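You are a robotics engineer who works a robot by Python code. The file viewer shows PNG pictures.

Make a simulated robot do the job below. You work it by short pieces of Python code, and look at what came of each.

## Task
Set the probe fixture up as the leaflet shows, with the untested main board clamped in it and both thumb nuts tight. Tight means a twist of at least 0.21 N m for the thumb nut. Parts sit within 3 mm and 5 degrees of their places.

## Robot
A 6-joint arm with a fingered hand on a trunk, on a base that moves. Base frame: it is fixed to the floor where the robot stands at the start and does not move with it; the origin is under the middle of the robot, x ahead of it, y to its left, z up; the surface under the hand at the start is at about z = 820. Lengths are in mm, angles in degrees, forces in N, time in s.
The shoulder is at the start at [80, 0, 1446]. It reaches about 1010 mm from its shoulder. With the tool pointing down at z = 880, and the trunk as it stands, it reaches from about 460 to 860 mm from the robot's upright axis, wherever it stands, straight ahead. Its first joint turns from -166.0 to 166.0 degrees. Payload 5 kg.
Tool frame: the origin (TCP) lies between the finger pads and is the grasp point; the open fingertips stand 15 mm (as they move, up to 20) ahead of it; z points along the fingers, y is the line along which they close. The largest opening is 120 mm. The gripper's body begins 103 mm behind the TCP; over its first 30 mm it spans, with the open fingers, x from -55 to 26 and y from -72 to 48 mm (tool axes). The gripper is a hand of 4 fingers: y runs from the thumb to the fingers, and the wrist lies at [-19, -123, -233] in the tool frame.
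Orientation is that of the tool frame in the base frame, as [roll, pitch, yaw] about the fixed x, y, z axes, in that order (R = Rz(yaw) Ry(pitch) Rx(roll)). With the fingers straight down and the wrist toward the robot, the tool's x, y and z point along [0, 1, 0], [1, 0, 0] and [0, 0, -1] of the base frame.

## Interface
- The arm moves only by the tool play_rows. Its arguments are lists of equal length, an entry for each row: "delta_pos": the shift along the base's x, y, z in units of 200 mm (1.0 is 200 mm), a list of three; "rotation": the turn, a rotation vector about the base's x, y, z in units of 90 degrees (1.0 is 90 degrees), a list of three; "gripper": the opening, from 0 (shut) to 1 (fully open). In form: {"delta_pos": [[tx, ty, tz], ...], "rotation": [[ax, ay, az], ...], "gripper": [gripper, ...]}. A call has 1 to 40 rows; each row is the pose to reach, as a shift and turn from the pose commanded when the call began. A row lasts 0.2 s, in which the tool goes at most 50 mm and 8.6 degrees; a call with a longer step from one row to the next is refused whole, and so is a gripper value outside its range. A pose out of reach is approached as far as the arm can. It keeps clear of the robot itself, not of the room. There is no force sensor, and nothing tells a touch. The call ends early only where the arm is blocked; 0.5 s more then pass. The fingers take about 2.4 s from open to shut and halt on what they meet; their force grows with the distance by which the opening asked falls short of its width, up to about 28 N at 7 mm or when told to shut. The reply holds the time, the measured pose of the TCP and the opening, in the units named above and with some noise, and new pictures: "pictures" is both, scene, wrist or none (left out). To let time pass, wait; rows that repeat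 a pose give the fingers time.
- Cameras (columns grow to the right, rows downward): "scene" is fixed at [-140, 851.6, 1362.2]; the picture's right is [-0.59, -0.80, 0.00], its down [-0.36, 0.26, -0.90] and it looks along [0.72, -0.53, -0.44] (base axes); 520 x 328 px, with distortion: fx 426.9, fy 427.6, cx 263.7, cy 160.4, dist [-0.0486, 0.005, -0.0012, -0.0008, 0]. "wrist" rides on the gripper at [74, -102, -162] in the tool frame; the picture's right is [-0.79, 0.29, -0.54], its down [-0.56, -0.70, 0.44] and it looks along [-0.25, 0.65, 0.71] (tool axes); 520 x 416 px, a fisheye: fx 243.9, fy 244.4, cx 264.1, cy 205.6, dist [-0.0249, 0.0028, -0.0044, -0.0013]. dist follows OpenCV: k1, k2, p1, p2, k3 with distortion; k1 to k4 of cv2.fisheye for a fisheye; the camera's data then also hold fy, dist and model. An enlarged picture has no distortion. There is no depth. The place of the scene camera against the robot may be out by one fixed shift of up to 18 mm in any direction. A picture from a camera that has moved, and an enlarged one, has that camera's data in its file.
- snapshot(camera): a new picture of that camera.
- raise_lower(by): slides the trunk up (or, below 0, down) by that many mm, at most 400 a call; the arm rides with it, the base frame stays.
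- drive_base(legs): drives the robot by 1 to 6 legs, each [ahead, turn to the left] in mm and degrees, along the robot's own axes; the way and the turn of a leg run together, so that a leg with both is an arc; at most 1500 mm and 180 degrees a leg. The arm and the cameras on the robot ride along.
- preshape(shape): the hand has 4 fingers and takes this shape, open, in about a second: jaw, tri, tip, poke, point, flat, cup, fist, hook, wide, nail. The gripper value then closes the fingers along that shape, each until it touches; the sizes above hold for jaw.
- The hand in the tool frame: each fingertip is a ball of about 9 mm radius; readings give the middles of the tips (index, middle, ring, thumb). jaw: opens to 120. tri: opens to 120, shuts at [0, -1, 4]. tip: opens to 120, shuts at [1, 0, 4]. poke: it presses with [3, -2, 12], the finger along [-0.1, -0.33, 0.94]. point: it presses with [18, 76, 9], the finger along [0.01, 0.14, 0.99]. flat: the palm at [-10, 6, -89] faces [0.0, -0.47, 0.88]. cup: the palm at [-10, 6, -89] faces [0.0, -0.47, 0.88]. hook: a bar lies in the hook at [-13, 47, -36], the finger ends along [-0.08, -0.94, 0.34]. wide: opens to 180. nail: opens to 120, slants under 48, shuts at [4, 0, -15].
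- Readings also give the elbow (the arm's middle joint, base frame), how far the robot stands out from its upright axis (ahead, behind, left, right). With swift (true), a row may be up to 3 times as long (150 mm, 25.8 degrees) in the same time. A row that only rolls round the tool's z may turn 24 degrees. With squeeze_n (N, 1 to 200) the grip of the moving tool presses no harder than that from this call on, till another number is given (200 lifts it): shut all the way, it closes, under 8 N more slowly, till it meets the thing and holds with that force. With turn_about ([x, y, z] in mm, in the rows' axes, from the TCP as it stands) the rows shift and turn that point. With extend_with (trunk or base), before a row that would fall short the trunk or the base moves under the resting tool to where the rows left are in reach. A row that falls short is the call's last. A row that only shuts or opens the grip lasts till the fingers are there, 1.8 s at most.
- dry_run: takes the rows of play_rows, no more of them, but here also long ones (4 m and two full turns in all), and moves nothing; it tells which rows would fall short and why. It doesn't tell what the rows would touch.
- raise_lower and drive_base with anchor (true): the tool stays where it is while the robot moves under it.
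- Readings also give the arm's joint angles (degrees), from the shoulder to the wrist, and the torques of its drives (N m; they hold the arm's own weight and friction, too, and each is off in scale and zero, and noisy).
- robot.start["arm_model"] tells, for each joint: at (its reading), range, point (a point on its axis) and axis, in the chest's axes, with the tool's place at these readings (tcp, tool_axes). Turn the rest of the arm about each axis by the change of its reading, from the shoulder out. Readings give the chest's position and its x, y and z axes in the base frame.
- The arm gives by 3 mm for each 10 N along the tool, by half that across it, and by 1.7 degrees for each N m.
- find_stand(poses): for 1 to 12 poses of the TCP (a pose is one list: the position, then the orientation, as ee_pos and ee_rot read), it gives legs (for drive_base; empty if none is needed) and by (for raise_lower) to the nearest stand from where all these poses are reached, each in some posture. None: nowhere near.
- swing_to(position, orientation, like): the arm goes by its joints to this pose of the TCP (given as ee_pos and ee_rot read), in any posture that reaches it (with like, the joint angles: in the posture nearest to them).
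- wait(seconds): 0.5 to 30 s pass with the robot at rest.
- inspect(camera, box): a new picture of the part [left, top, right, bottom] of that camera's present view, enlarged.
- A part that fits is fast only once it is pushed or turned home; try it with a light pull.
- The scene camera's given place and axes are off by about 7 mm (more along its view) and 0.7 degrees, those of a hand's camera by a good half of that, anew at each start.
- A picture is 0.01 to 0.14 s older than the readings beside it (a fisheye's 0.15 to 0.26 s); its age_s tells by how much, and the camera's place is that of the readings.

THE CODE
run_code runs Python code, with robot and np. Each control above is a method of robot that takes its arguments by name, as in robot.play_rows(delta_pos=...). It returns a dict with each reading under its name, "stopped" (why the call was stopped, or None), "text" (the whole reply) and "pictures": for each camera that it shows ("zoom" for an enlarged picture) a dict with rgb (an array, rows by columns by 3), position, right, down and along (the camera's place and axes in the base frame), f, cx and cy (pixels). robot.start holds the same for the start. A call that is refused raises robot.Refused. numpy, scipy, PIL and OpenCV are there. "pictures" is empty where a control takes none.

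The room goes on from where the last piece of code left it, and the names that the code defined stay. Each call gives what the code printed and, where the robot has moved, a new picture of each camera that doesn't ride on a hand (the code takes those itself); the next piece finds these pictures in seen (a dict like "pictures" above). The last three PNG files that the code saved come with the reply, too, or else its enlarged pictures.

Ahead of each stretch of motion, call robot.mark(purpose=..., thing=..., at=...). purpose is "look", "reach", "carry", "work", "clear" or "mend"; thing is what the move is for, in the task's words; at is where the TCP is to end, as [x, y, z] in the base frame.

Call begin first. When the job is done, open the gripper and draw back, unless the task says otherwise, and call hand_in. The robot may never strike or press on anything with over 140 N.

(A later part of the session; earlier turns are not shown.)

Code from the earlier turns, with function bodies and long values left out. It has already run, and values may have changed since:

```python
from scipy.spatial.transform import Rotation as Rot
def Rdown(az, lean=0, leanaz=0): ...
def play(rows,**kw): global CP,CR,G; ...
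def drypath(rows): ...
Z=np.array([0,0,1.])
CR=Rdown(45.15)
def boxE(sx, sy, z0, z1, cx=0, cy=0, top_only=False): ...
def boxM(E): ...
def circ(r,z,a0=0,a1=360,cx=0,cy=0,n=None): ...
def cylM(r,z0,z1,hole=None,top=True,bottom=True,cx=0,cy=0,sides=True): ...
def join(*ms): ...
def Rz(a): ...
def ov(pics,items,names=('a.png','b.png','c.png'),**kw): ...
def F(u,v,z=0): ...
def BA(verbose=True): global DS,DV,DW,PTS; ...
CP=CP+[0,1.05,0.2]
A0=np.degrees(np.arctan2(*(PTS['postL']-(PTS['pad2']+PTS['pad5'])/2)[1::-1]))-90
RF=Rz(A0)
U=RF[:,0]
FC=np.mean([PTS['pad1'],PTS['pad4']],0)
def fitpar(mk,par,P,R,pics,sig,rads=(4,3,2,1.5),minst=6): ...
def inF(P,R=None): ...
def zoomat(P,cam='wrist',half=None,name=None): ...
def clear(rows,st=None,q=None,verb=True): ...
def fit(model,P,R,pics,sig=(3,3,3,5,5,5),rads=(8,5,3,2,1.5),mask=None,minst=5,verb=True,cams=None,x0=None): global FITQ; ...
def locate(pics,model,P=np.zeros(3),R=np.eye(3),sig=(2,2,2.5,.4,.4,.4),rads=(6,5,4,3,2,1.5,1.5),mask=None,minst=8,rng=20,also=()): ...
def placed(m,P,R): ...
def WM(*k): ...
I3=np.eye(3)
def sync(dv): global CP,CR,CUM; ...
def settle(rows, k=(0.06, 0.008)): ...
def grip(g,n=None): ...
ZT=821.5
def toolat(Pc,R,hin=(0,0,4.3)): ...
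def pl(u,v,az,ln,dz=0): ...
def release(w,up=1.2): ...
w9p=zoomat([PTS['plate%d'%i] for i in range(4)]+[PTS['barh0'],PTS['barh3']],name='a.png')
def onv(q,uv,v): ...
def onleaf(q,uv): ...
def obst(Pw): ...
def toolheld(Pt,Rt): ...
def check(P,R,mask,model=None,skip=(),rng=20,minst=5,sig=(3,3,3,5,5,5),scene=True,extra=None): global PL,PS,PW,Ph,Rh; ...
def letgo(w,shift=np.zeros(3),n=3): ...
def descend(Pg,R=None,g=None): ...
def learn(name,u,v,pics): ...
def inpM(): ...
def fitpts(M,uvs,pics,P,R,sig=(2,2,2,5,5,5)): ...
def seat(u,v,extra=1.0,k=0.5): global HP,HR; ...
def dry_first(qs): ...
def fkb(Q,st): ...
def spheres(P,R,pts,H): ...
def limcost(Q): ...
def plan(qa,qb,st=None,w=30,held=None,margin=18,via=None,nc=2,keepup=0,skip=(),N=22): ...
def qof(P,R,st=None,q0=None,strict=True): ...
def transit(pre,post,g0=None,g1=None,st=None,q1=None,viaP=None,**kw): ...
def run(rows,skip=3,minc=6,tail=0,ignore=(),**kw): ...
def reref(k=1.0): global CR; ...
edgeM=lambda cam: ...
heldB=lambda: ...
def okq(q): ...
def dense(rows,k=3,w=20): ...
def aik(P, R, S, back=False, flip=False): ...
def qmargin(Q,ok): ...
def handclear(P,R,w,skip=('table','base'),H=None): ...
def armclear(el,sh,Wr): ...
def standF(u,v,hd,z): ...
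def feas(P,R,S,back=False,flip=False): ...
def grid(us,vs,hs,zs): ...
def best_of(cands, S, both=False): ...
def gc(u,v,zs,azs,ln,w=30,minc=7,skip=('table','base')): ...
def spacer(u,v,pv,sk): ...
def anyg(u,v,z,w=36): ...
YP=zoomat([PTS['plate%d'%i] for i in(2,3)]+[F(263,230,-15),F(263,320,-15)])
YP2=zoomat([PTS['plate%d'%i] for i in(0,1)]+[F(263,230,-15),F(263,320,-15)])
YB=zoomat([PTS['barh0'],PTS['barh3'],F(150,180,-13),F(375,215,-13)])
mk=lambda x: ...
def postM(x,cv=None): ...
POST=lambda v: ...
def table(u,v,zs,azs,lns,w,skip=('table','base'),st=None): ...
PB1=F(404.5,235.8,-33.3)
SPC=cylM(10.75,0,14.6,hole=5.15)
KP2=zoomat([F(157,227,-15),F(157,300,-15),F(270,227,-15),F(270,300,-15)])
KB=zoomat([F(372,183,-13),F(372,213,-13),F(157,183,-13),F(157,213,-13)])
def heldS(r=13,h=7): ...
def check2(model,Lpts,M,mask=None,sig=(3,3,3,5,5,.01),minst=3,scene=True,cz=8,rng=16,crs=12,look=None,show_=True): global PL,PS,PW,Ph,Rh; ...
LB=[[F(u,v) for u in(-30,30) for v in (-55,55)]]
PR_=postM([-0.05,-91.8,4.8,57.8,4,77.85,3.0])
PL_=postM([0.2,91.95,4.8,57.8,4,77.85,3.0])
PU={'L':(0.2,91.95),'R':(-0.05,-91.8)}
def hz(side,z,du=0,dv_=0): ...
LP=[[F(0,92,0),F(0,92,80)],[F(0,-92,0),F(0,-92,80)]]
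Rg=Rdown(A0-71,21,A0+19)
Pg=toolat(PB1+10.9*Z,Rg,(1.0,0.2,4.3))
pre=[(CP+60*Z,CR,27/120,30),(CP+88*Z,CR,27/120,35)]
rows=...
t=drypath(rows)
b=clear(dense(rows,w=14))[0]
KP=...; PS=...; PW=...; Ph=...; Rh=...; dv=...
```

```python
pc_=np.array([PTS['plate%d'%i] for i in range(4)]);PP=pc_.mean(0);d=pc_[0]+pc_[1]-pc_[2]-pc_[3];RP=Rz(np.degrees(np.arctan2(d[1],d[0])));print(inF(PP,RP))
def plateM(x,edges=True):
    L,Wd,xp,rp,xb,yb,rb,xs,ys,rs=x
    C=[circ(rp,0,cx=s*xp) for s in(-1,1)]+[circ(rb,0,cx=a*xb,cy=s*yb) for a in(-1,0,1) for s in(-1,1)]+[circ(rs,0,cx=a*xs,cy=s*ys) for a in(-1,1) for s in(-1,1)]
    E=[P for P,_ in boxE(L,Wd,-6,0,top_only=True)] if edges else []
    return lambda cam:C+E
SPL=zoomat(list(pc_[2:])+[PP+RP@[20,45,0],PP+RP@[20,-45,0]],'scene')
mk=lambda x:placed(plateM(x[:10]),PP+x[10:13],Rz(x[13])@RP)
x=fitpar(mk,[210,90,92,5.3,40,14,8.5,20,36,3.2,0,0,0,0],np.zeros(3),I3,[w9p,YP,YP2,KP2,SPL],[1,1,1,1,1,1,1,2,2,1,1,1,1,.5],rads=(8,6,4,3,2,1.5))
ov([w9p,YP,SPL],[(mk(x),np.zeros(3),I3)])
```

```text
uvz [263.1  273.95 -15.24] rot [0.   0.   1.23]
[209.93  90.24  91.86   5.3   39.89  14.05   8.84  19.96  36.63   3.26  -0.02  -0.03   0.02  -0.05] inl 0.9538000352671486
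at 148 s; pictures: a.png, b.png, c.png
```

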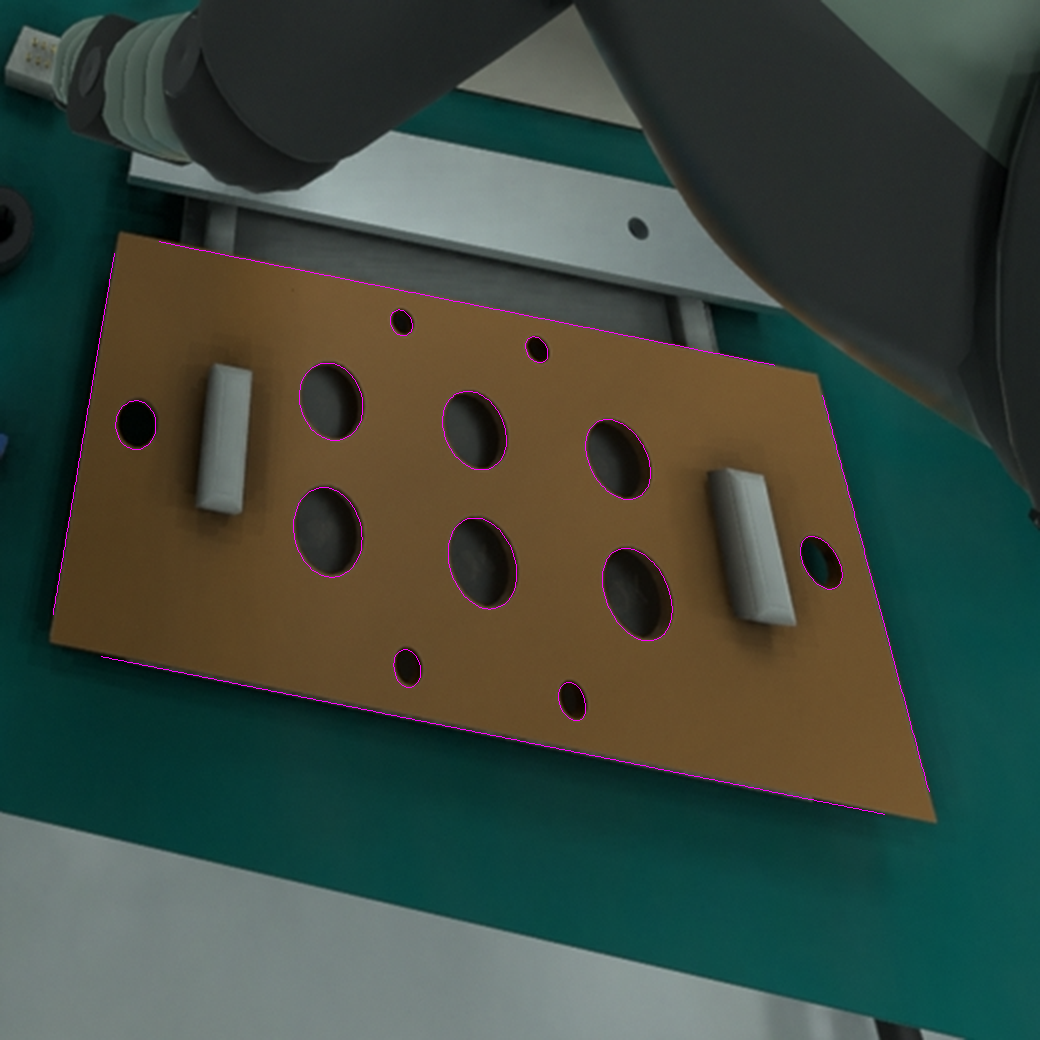

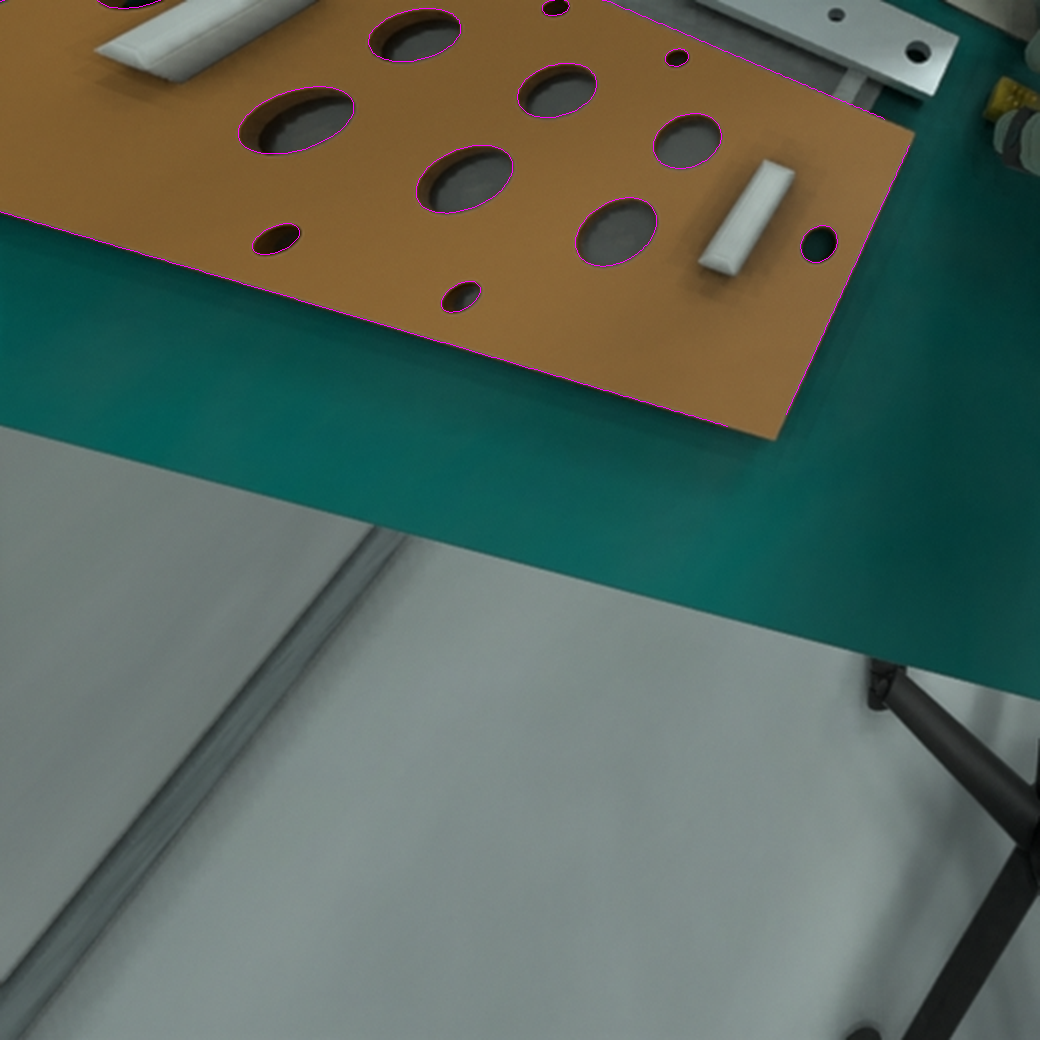

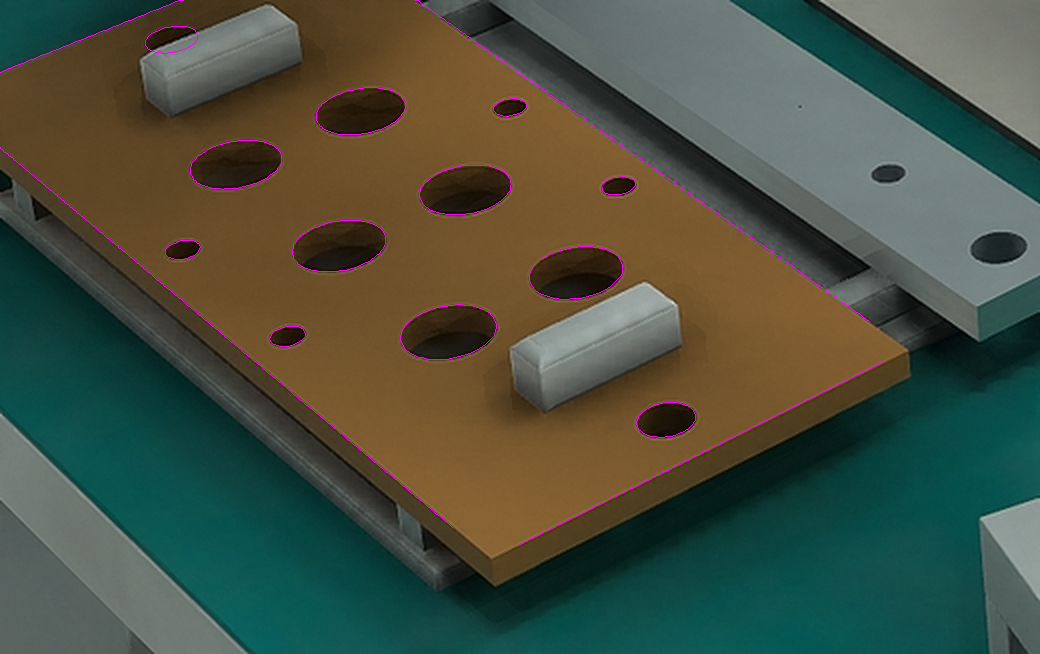

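```python
XPL=[210,90,91.9,5.3,40,14,8.85,20,36.6,3.26];PLT=plateM(XPL);PLH=plateM(XPL,False);RP=Rz(-0.05)@RP
M=join(placed(PLH,PP,RP),placed(SPC,PB1,I3))
dv=locate([PW,KP],M,rng=25,minst=3,rads=(8,5,3,2,1.5,1.5))
Ph,Rh=fit(SPC,PB1,I3,[PW,PS],sig=(2,2,.3,.01,.01,.01),minst=2.5);print(inF(Ph))
sync(dv);PB1=np.r_[Ph[:2],ZT];Pg=toolat(PB1+10.9*Z,Rg,(1.0,0.2,4.3))
descend(Pg,Rg,27/120);grip(0,8)
HP=CR.T@(PB1-CP);HR=CR.T@RF
R3=Rdown(A0-12,21,A0+78);P3=F(0.2,92,83)-R3@HP
pre=[(CP+34*Z-2*U,CR,0,16)]
rows=settle(transit(pre,[(P3+14*Z,R3,0,25),(P3,R3,0,12)],0,0,held=heldS(),viaP=[(F(250,280,90),Rdown(A0-60,21,A0+30)),(F(100,200,140),Rdown(A0-30,21,A0+60))],N=34,margin=22,keepup=0.01))
t=drypath(rows);print(len(rows),t);D=dense(rows,w=20);b=clear(D)
print(drypath(rows+[(P3-z*Z,R3,0) for z in(20,40,60,83)]))
for (P,R,g),q in zip(rows[::2],b[1][2::6]): print(inF(P+R@HP,R@HR),q.round())
PW=zoomat([PB1+8*Z],name='a.png')
```

```text
tool true-cmd [-0.28  2.58 -0.05  0.2   0.15 -0.02] sd [0.06 0.13 0.2  0.17 0.08 0.05] n [129, 648] inl 0.97
fit d [ 0.06  0.16  0.2   0.    0.   -0.  ] sd [0.08 0.1  0.15 0.01 0.01 0.01] n [141, 184] inl 0.89
uvz [404.58 235.95 -33.1 ]
t 149.1 stop None pos [789.8, 537.5, 835.7] err [-1.75 -2.12 -0.36] rerr [ 0.38 -0.15  0.17] w 25.6
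  q [52.2, 43.2, 0.0, 32.1, -43.1, -63.8, 115.8] tq [-1.57, 30.28, 0.9, 9.72, -1.11, 0.11, 0.09] chest [78.5, 235.2, 1441.6] tips [[1.2, 22.2, 5.1], [-11.3, -4.0, -56.4], [-32.0, -8.6, -66.1], [0.1, -23.3, 3.1]]
t 149.8 stop None pos [790.1, 537.5, 836.0] err [-1.45 -2.12 -0.06] rerr [ 0.38 -0.15  0.17] w 13.7
  q [52.3, 43.2, 0.0, 32.1, -43.0, -63.8, 115.7] tq [-1.57, 29.04, 0.72, 9.86, -1.1, -0.03, 0.07] chest [78.5, 235.3, 1441.6] tips [[2.4, 16.1, 6.4], [-11.3, -4.0, -56.4], [-32.0, -8.6, -66.1], [0.2, -19.9, 3.7]]
plan cost 316.9 lim 0.0 len 476.0 {'leaf': 21.7, 'postL': 10.4, 'plate': 21.8}
18 every row is in reach
clear {'leaf': (20.6, 23, 49), 'wall': (24.4, 0, 4), 'postL': (10.2, 51, 15), 'table': (3.2, 0, 15), 'plate': (8.8, 0, 19), 'bar': (15.1, 0, 54), 'stop': (27.8, 10, 15)} ikerr 0.0001 qend [ 95. -25.   0. 140.  23. -79.   1.] J6 min -85.0
every row is in reach
uvz [404.16 235.95 -26.14] rot [-0.  0. -0.] [ 52.  43.   0.  33. -43. -65. 115.]
uvz [391.64 238.74   5.85] rot [-0.68  0.27  0.87] [ 51.  38.   0.  49. -41. -73. 107.]
uvz [317.79 254.59  37.75] rot [-2.98  1.09  9.75] [ 48.  24.   0.  77. -39. -82.  92.]
uvz [236.23 256.17  60.56] rot [-2.52  0.2  21.1 ] [ 46.  11.   0. 101. -34. -85.  79.]
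uvz [158.1  230.08  78.69] rot [-1.63 -0.49 33.98] [ 49.  -2.   0. 120. -25. -82.  64.]
uvz [ 90.63 179.11  88.25] rot [-0.88  0.65 45.23] [ 60. -13.   0. 133. -10. -79.  44.]
uvz [ 29.11 120.12  92.58] rot [ 0.13  1.57 54.46] [ 81. -21.   0. 140.  10. -79.  18.]
uvz [ 0.2  92.   88.37] rot [-0. -0. 59.] [ 95. -25.   0. 141.  22. -80.   1.]
uvz [ 0.2  92.   83.04] rot [-0. -0. 59.] [ 95. -25.   0. 140.  23. -79.   1.]
at 150 s; pictures: scene, a.png
```

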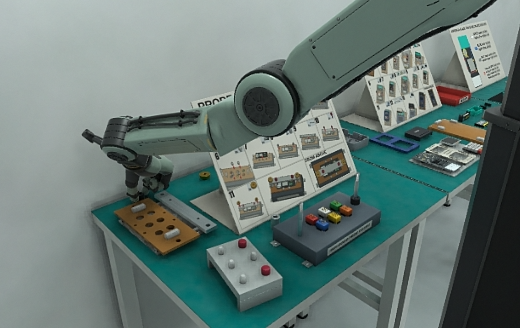

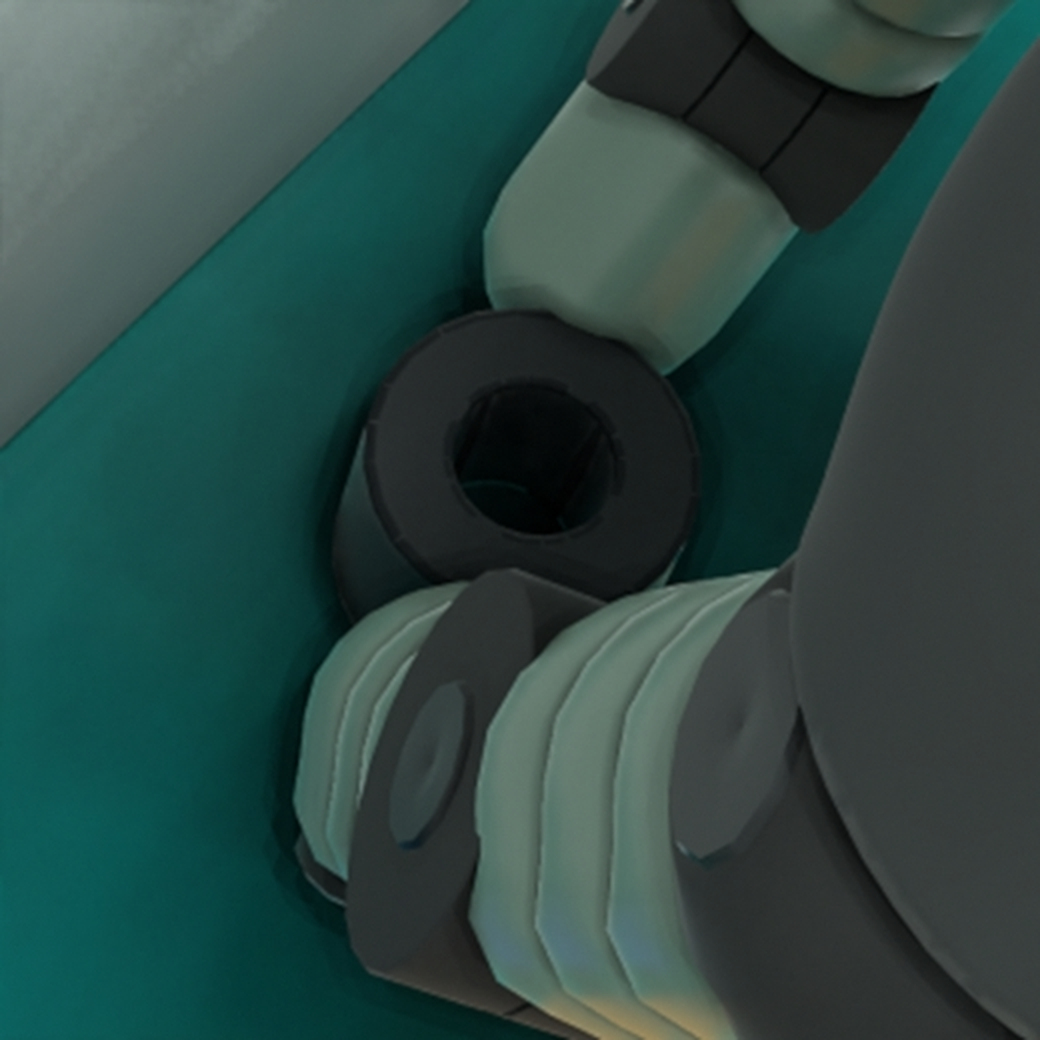

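```python
robot.mark(purpose='carry',thing='black spacer',at=[float(x) for x in P3-83*Z]);play(rows)
SPR=cylM(10.75,0,14.6,cx=-0.05,cy=-92.2)
dv=check2(SPC,LB+LP,join(inpM(),PL_,PR_),sig=(2,2,2,4,4,.01),minst=2.5,rng=16,crs=20)
```

```text
t 153.9 stop None pos [403.8, 350.5, 951.7] err [-1.99 -3.16 -0.65] rerr [ 0.1  -0.01 -0.14] w 13.5
  q [96.1, -25.2, 0.0, 139.8, 23.1, -79.3, 0.2] tq [-2.18, 3.85, 0.62, 11.3, 0.78, 1.05, 0.15] chest [78.4, 235.3, 1441.6] tips [[2.5, 16.0, 5.7], [-11.6, -4.2, -65.1], [-32.7, -5.8, -75.5], [-0.2, -20.1, 4.3]]
tool true-cmd [-0.68 -3.49 -1.2  -0.23 -0.12 -0.12] sd [0.38 0.23 0.53 0.18 0.21 0.07] n [351, 75, 26] inl 0.88
by hand pose uvz [-0.8  88.53 81.79] rot [-0.27  0.04 58.88]
fit d [-1.9   0.88 -0.52 -0.92  2.31 -0.  ] sd [0.24 0.13 0.16 0.65 0.96 0.01] n [129, 142] inl 0.78
seen uvz [-2.61 89.61 81.26] rot [ 0.33  2.56 58.87] axis [2.29 0.93]
at 154 s; pictures: scene, a.png, b.png, c.png
```

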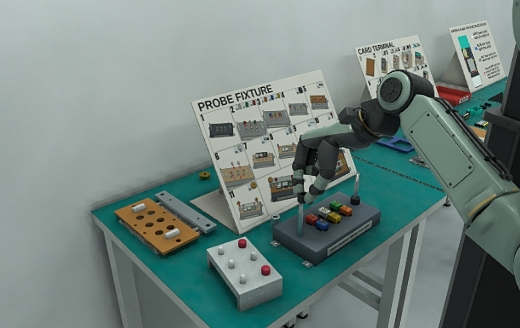

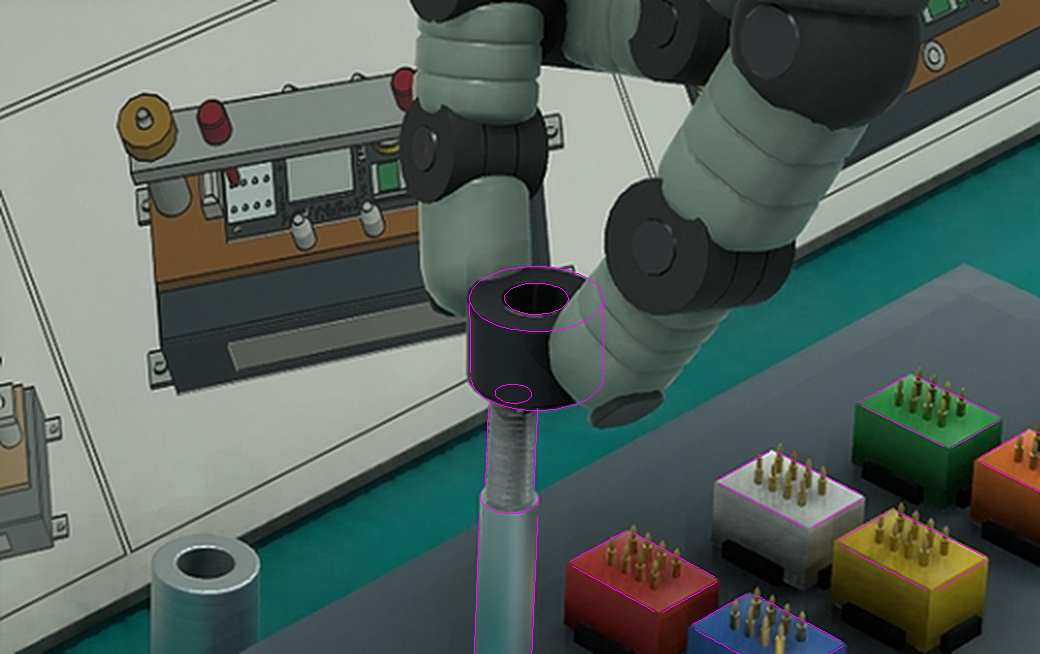

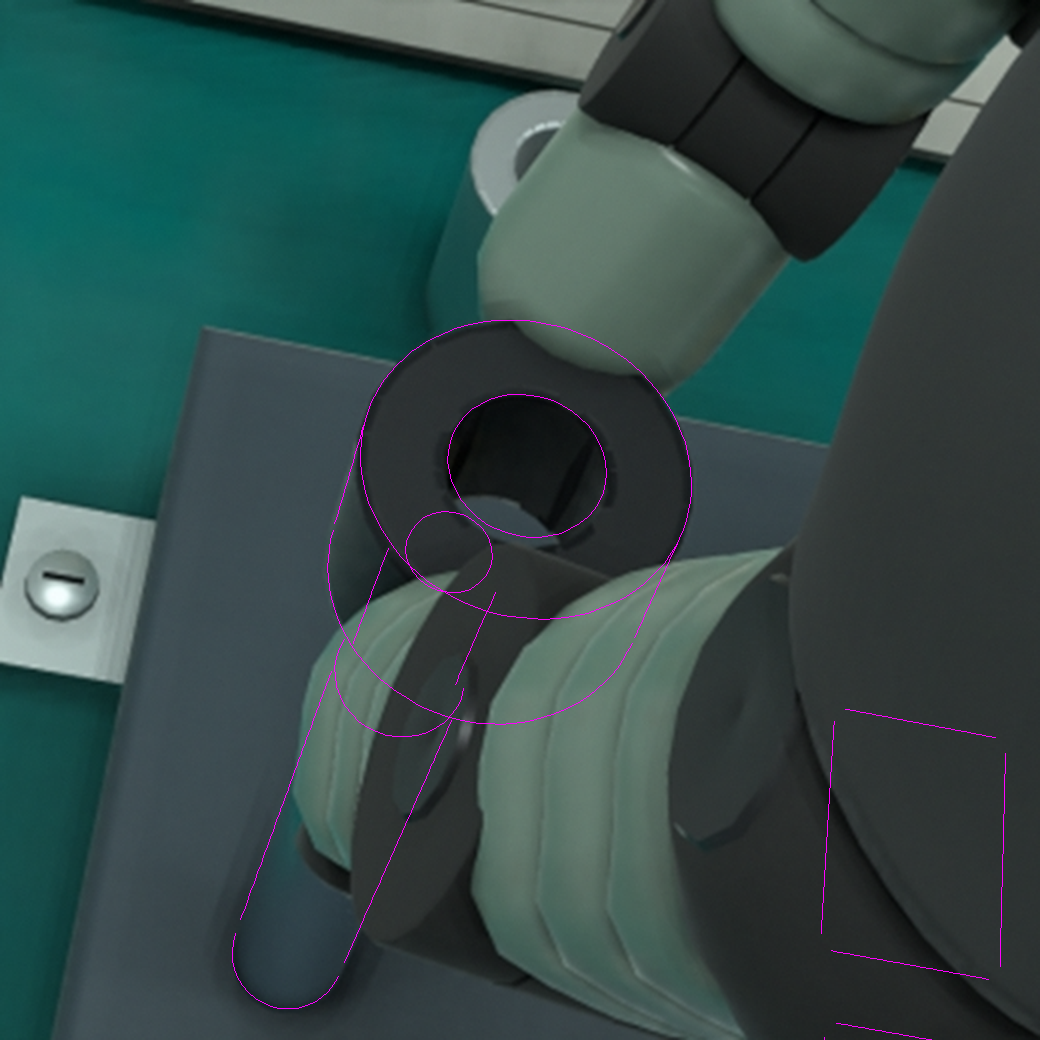

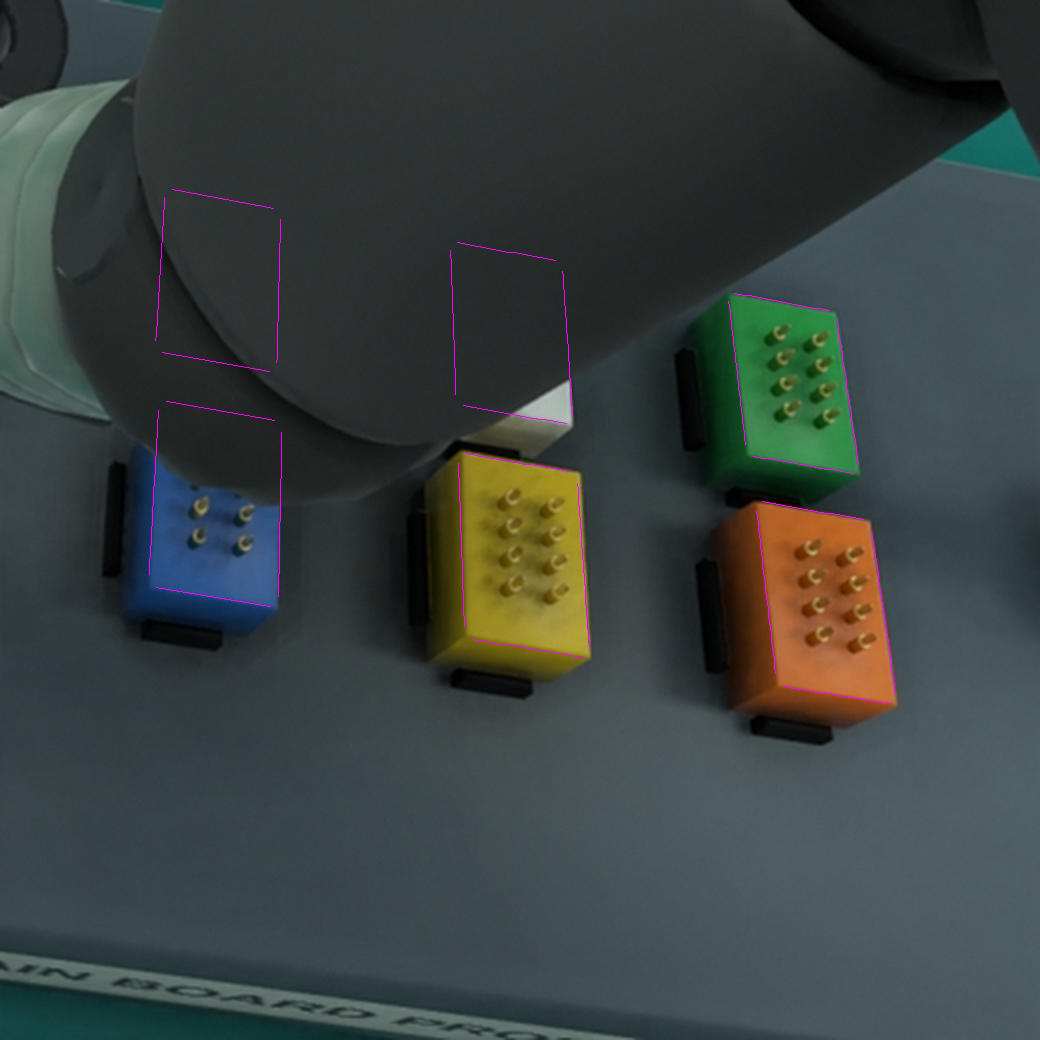

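```python
def upright(k=0.7):
    # rotation of the tool that stands the held round part upright
    a=(CR@HR)[:,2];rv=np.cross(a,Z)*k;return Rot.from_rotvec(rv).as_matrix()@CR
def hz(side,z,du=0,dv_=0,R=None):
    R=CR if R is None else R;return (F(PU[side][0]+du,PU[side][1]+dv_,z)-R@HP,R,0)
sync(dv);HP=CR.T@(Ph-CP);HR=CR.T@Rh;R1=upright()
play(settle([hz('L',z,R=R1) for z in(81.5,80,76,70,64,61)]))
dv=check2(SPC,LB+LP,join(inpM(),PL_,PR_),sig=(1,1,1,2,2,.01),minst=2.5,rng=10,crs=0)
```

```text
t 155.8 stop None pos [407.1, 353.6, 931.9] err [-0.16  1.02  1.03] rerr [0.39 0.33 0.01] w 15.3
  q [96.1, -26.8, 0.0, 136.4, 24.8, -73.6, -1.9] tq [-1.93, 2.25, 0.8, 11.48, 0.91, 1.07, 0.13] chest [78.4, 235.3, 1441.6] tips [[2.5, 16.0, 5.7], [-11.4, -3.6, -64.6], [-32.8, -7.2, -74.1], [1.2, -20.3, 2.8]]
tool true-cmd [-0.07  1.37 -0.03  0.04 -0.09 -0.05] sd [0.29 0.07 0.44 0.11 0.18 0.09] n [357, 94, 33] inl 0.83
by hand pose uvz [ 0.3  93.32 60.97] rot [ 0.08  0.67 58.83]
fit d [-0.39  0.15  0.58  0.26  0.44 -0.  ] sd [0.23 0.12 0.17 0.59 0.86 0.01] n [129, 129] inl 0.76
seen uvz [-0.08 93.52 61.55] rot [ 0.56  0.89 58.83] axis [ 1.01 -0.05]
at 156 s; pictures: scene, a.png, b.png, c.png
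```

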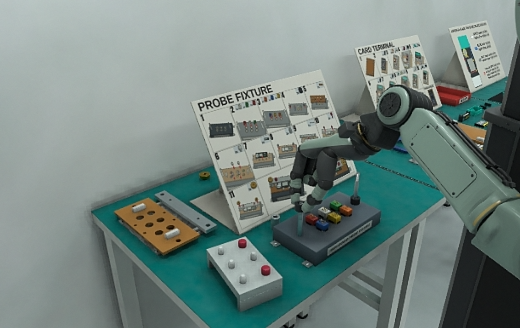

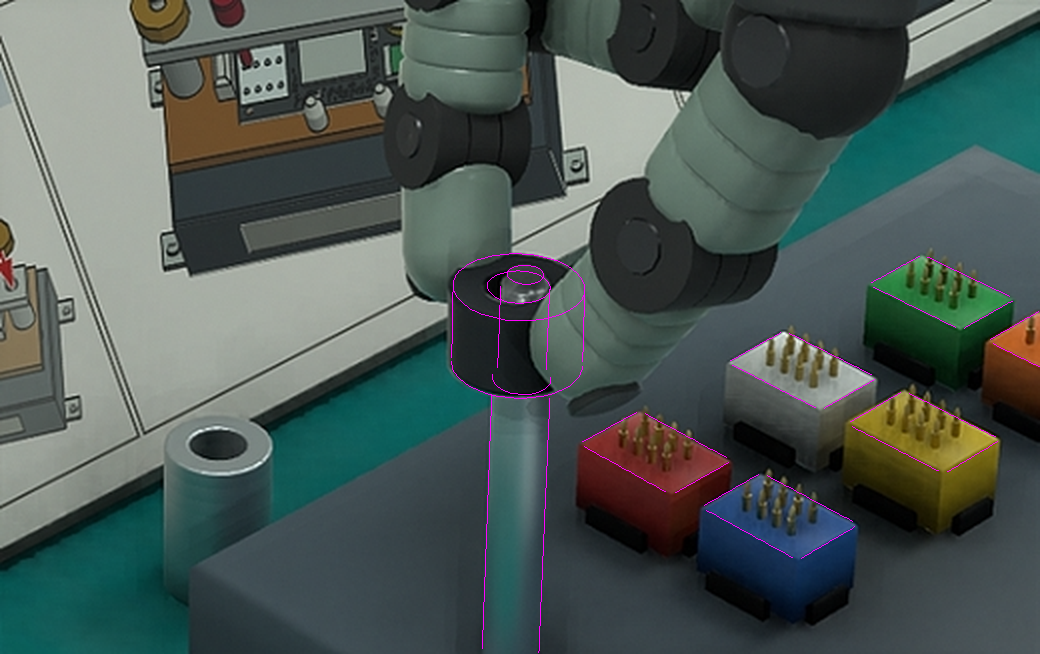

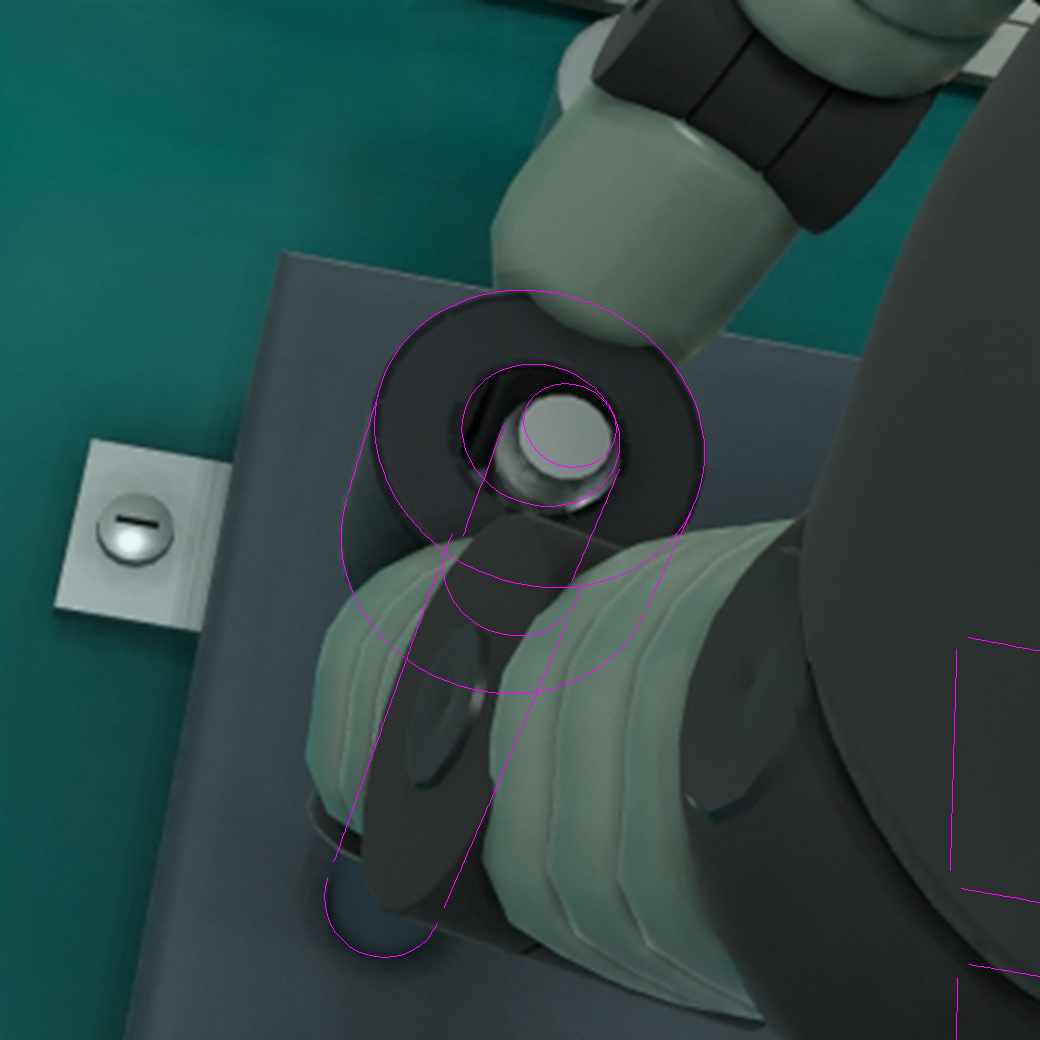

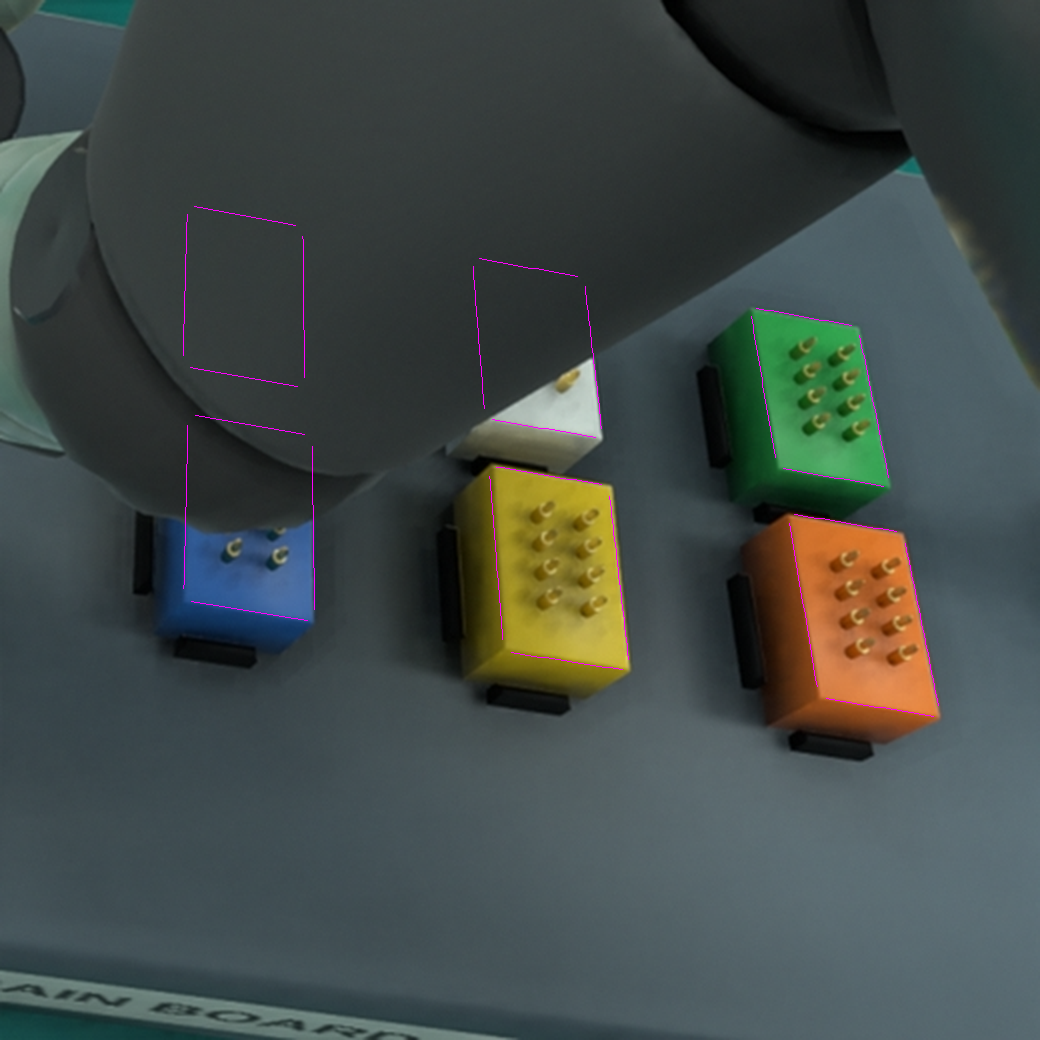

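```python
sync(dv);HP=CR.T@(Ph-CP);HR=CR.T@Rh
play(settle([hz('L',z,-0.3,0.2) for z in(61,59.5,57.5,55,52)]))
dv=check2(SPC,LB+LP,join(inpM(),PL_,PR_),sig=(1,1,2,3,3,.01),minst=2.5,rng=10,crs=0)
if Ph[2]-FC[2]<54:
    sync(dv);play(settle([hz('L',z,-0.2,0.1) for z in(45,33,20,9,3,0.2)]))
    dv=check2(SPC,LB+LP,join(inpM(),PL_,PR_),sig=(1,1,2,3,3,.01),minst=2.5,rng=10,crs=0)
```

```text
t 157.3 stop None pos [407.6, 352.8, 922.4] err [0.29 0.22 1.12] rerr [0.36 0.42 0.06] w 15.5
  q [96.6, -27.0, 0.0, 134.9, 25.3, -72.4, -3.1] tq [-1.92, 2.45, 0.8, 11.53, 0.86, 1.21, 0.1] chest [78.3, 235.3, 1441.6] tips [[2.5, 16.0, 5.7], [-10.0, -3.7, -64.3], [-32.8, -7.2, -74.1], [0.1, -19.9, 2.7]]
tool true-cmd [-0.57 -0.33 -0.05 -0.02 -0.12  0.21] sd [0.33 0.06 0.51 0.13 0.19 0.1 ] n [327, 68, 33] inl 0.84
by hand pose uvz [-0.69 91.87 51.95] rot [ 0.47  0.81 59.05]
fit d [-0.39  0.02  0.09  1.31  2.63 -0.  ] sd [0.25 0.13 0.22 0.61 0.82 0.01] n [133, 109] inl 0.76
seen uvz [-1.07 91.92 52.04] rot [ 3.18  2.25 59.04] axis [ 3.37 -1.59]
t 159.0 stop None pos [405.8, 352.2, 870.1] err [-1.6  -0.3   0.61] rerr [ 0.37  0.54 -0.15] w 14.8
  q [96.6, -28.0, 0.0, 126.8, 26.9, -64.1, -7.4] tq [-1.84, 2.27, 0.72, 11.57, 0.81, 1.11, 0.16] chest [78.4, 235.3, 1441.6] tips [[2.5, 15.5, 5.1], [-10.0, -3.7, -64.3], [-32.8, -7.2, -74.1], [1.4, -21.6, 2.7]]
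tool true-cmd [ 0.06 -0.29  0.76  0.17 -0.06 -0.01] sd [0.25 0.07 0.26 0.07 0.15 0.09] n [88, 140, 18] inl 0.91
by hand pose uvz [ 0.05 91.8   0.97] rot [ 0.58  0.65 59.04]
fit d [ 0.26  0.54 -0.56  1.52 -0.44 -0.  ] sd [0.26 0.13 0.19 0.61 1.   0.01] n [103, 119] inl 0.83
seen uvz [ 0.36 92.31  0.41] rot [ 1.61 -0.65 59.05] axis [ 0.22 -1.65]
at 159 s; pictures: scene, a.png, b.png, c.png
```

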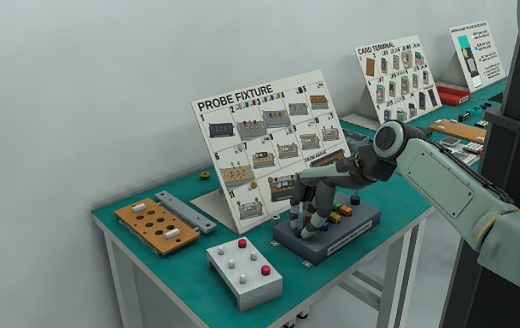

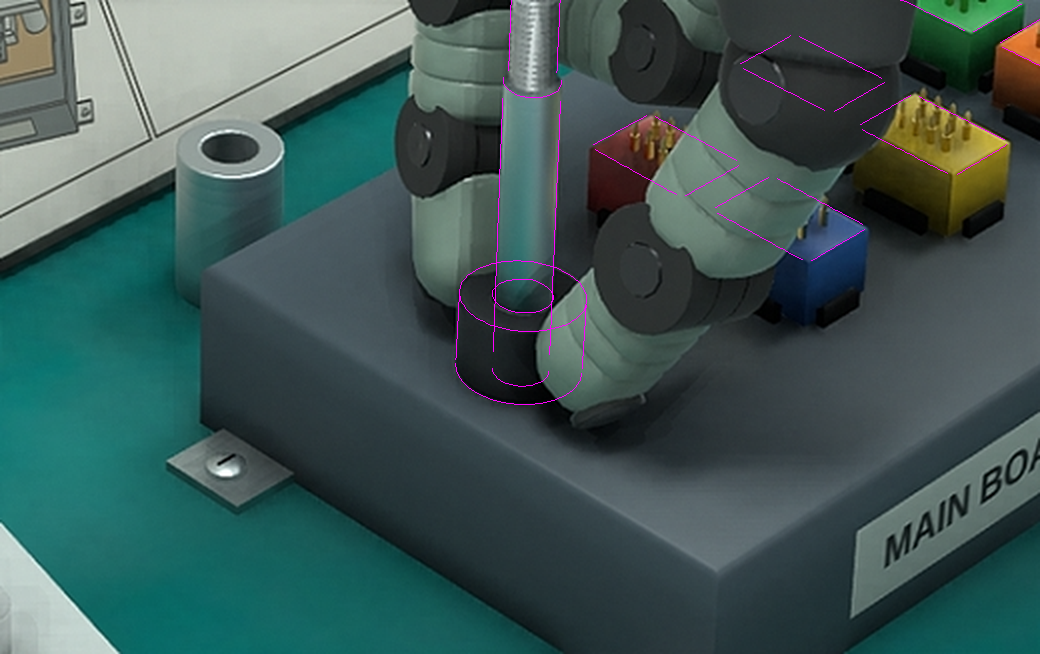

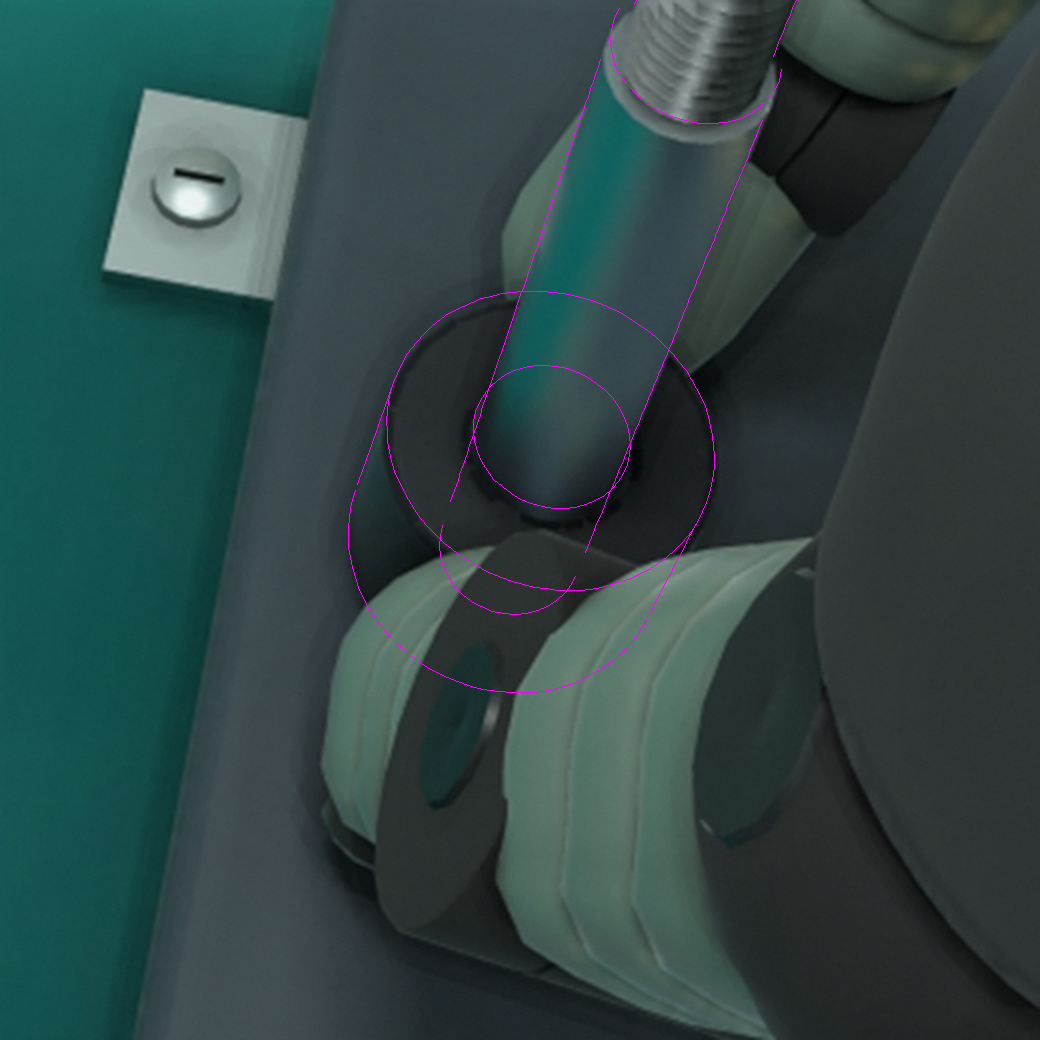

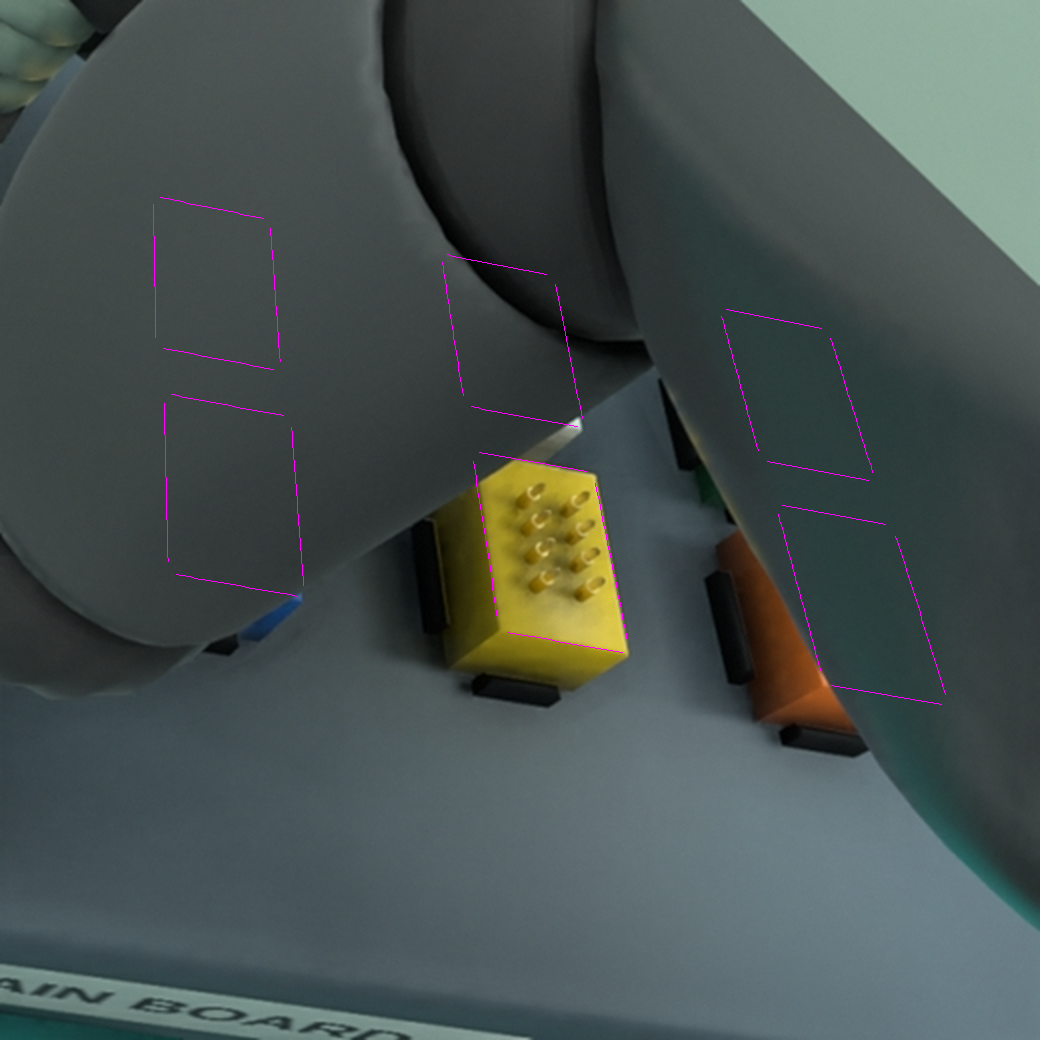

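```python
sync(dv)
d=PTS['barh0']-PTS['barh3'];PBar=(PTS['barh0']+PTS['barh3'])/2;RBar=Rz(np.degrees(np.arctan2(d[1],d[0])))
def barM(x,full=True):
    L,Wd,T_,xp,rp,xs,rs=x;C=[circ(rp,0,cx=s*xp) for s in(-1,1)]+[circ(rs,0,cx=s*xs) for s in(-1,1)];b=boxM(boxE(L,Wd,-T_,0,top_only=not full))
    return lambda cam:C+b(cam)
SB=zoomat([PBar+RBar@[a,b,0] for a in(-105,105) for b in(-15,15)],'scene')
mk=lambda x:placed(barM(x[:7]),PBar+x[7:10],Rz(x[10])@RBar)
x=fitpar(mk,[210,30,8,92,5.3,64,3.2,0,0,0,0],np.zeros(3),I3,[KB,YB,SB,YP],[2,2,1,1,1,6,1,1,1,1,.5],rads=(12,8,6,4,3,2,1.5))
ov([KB,YB,SB],[(mk(x),np.zeros(3),I3)])
```

```text
[209.7   30.11   7.99  91.83   5.31  59.19   0.12  -0.16   0.03   0.02   0.02] inl 0.9652694610778443
at 159 s; pictures: a.png, b.png, c.png
```

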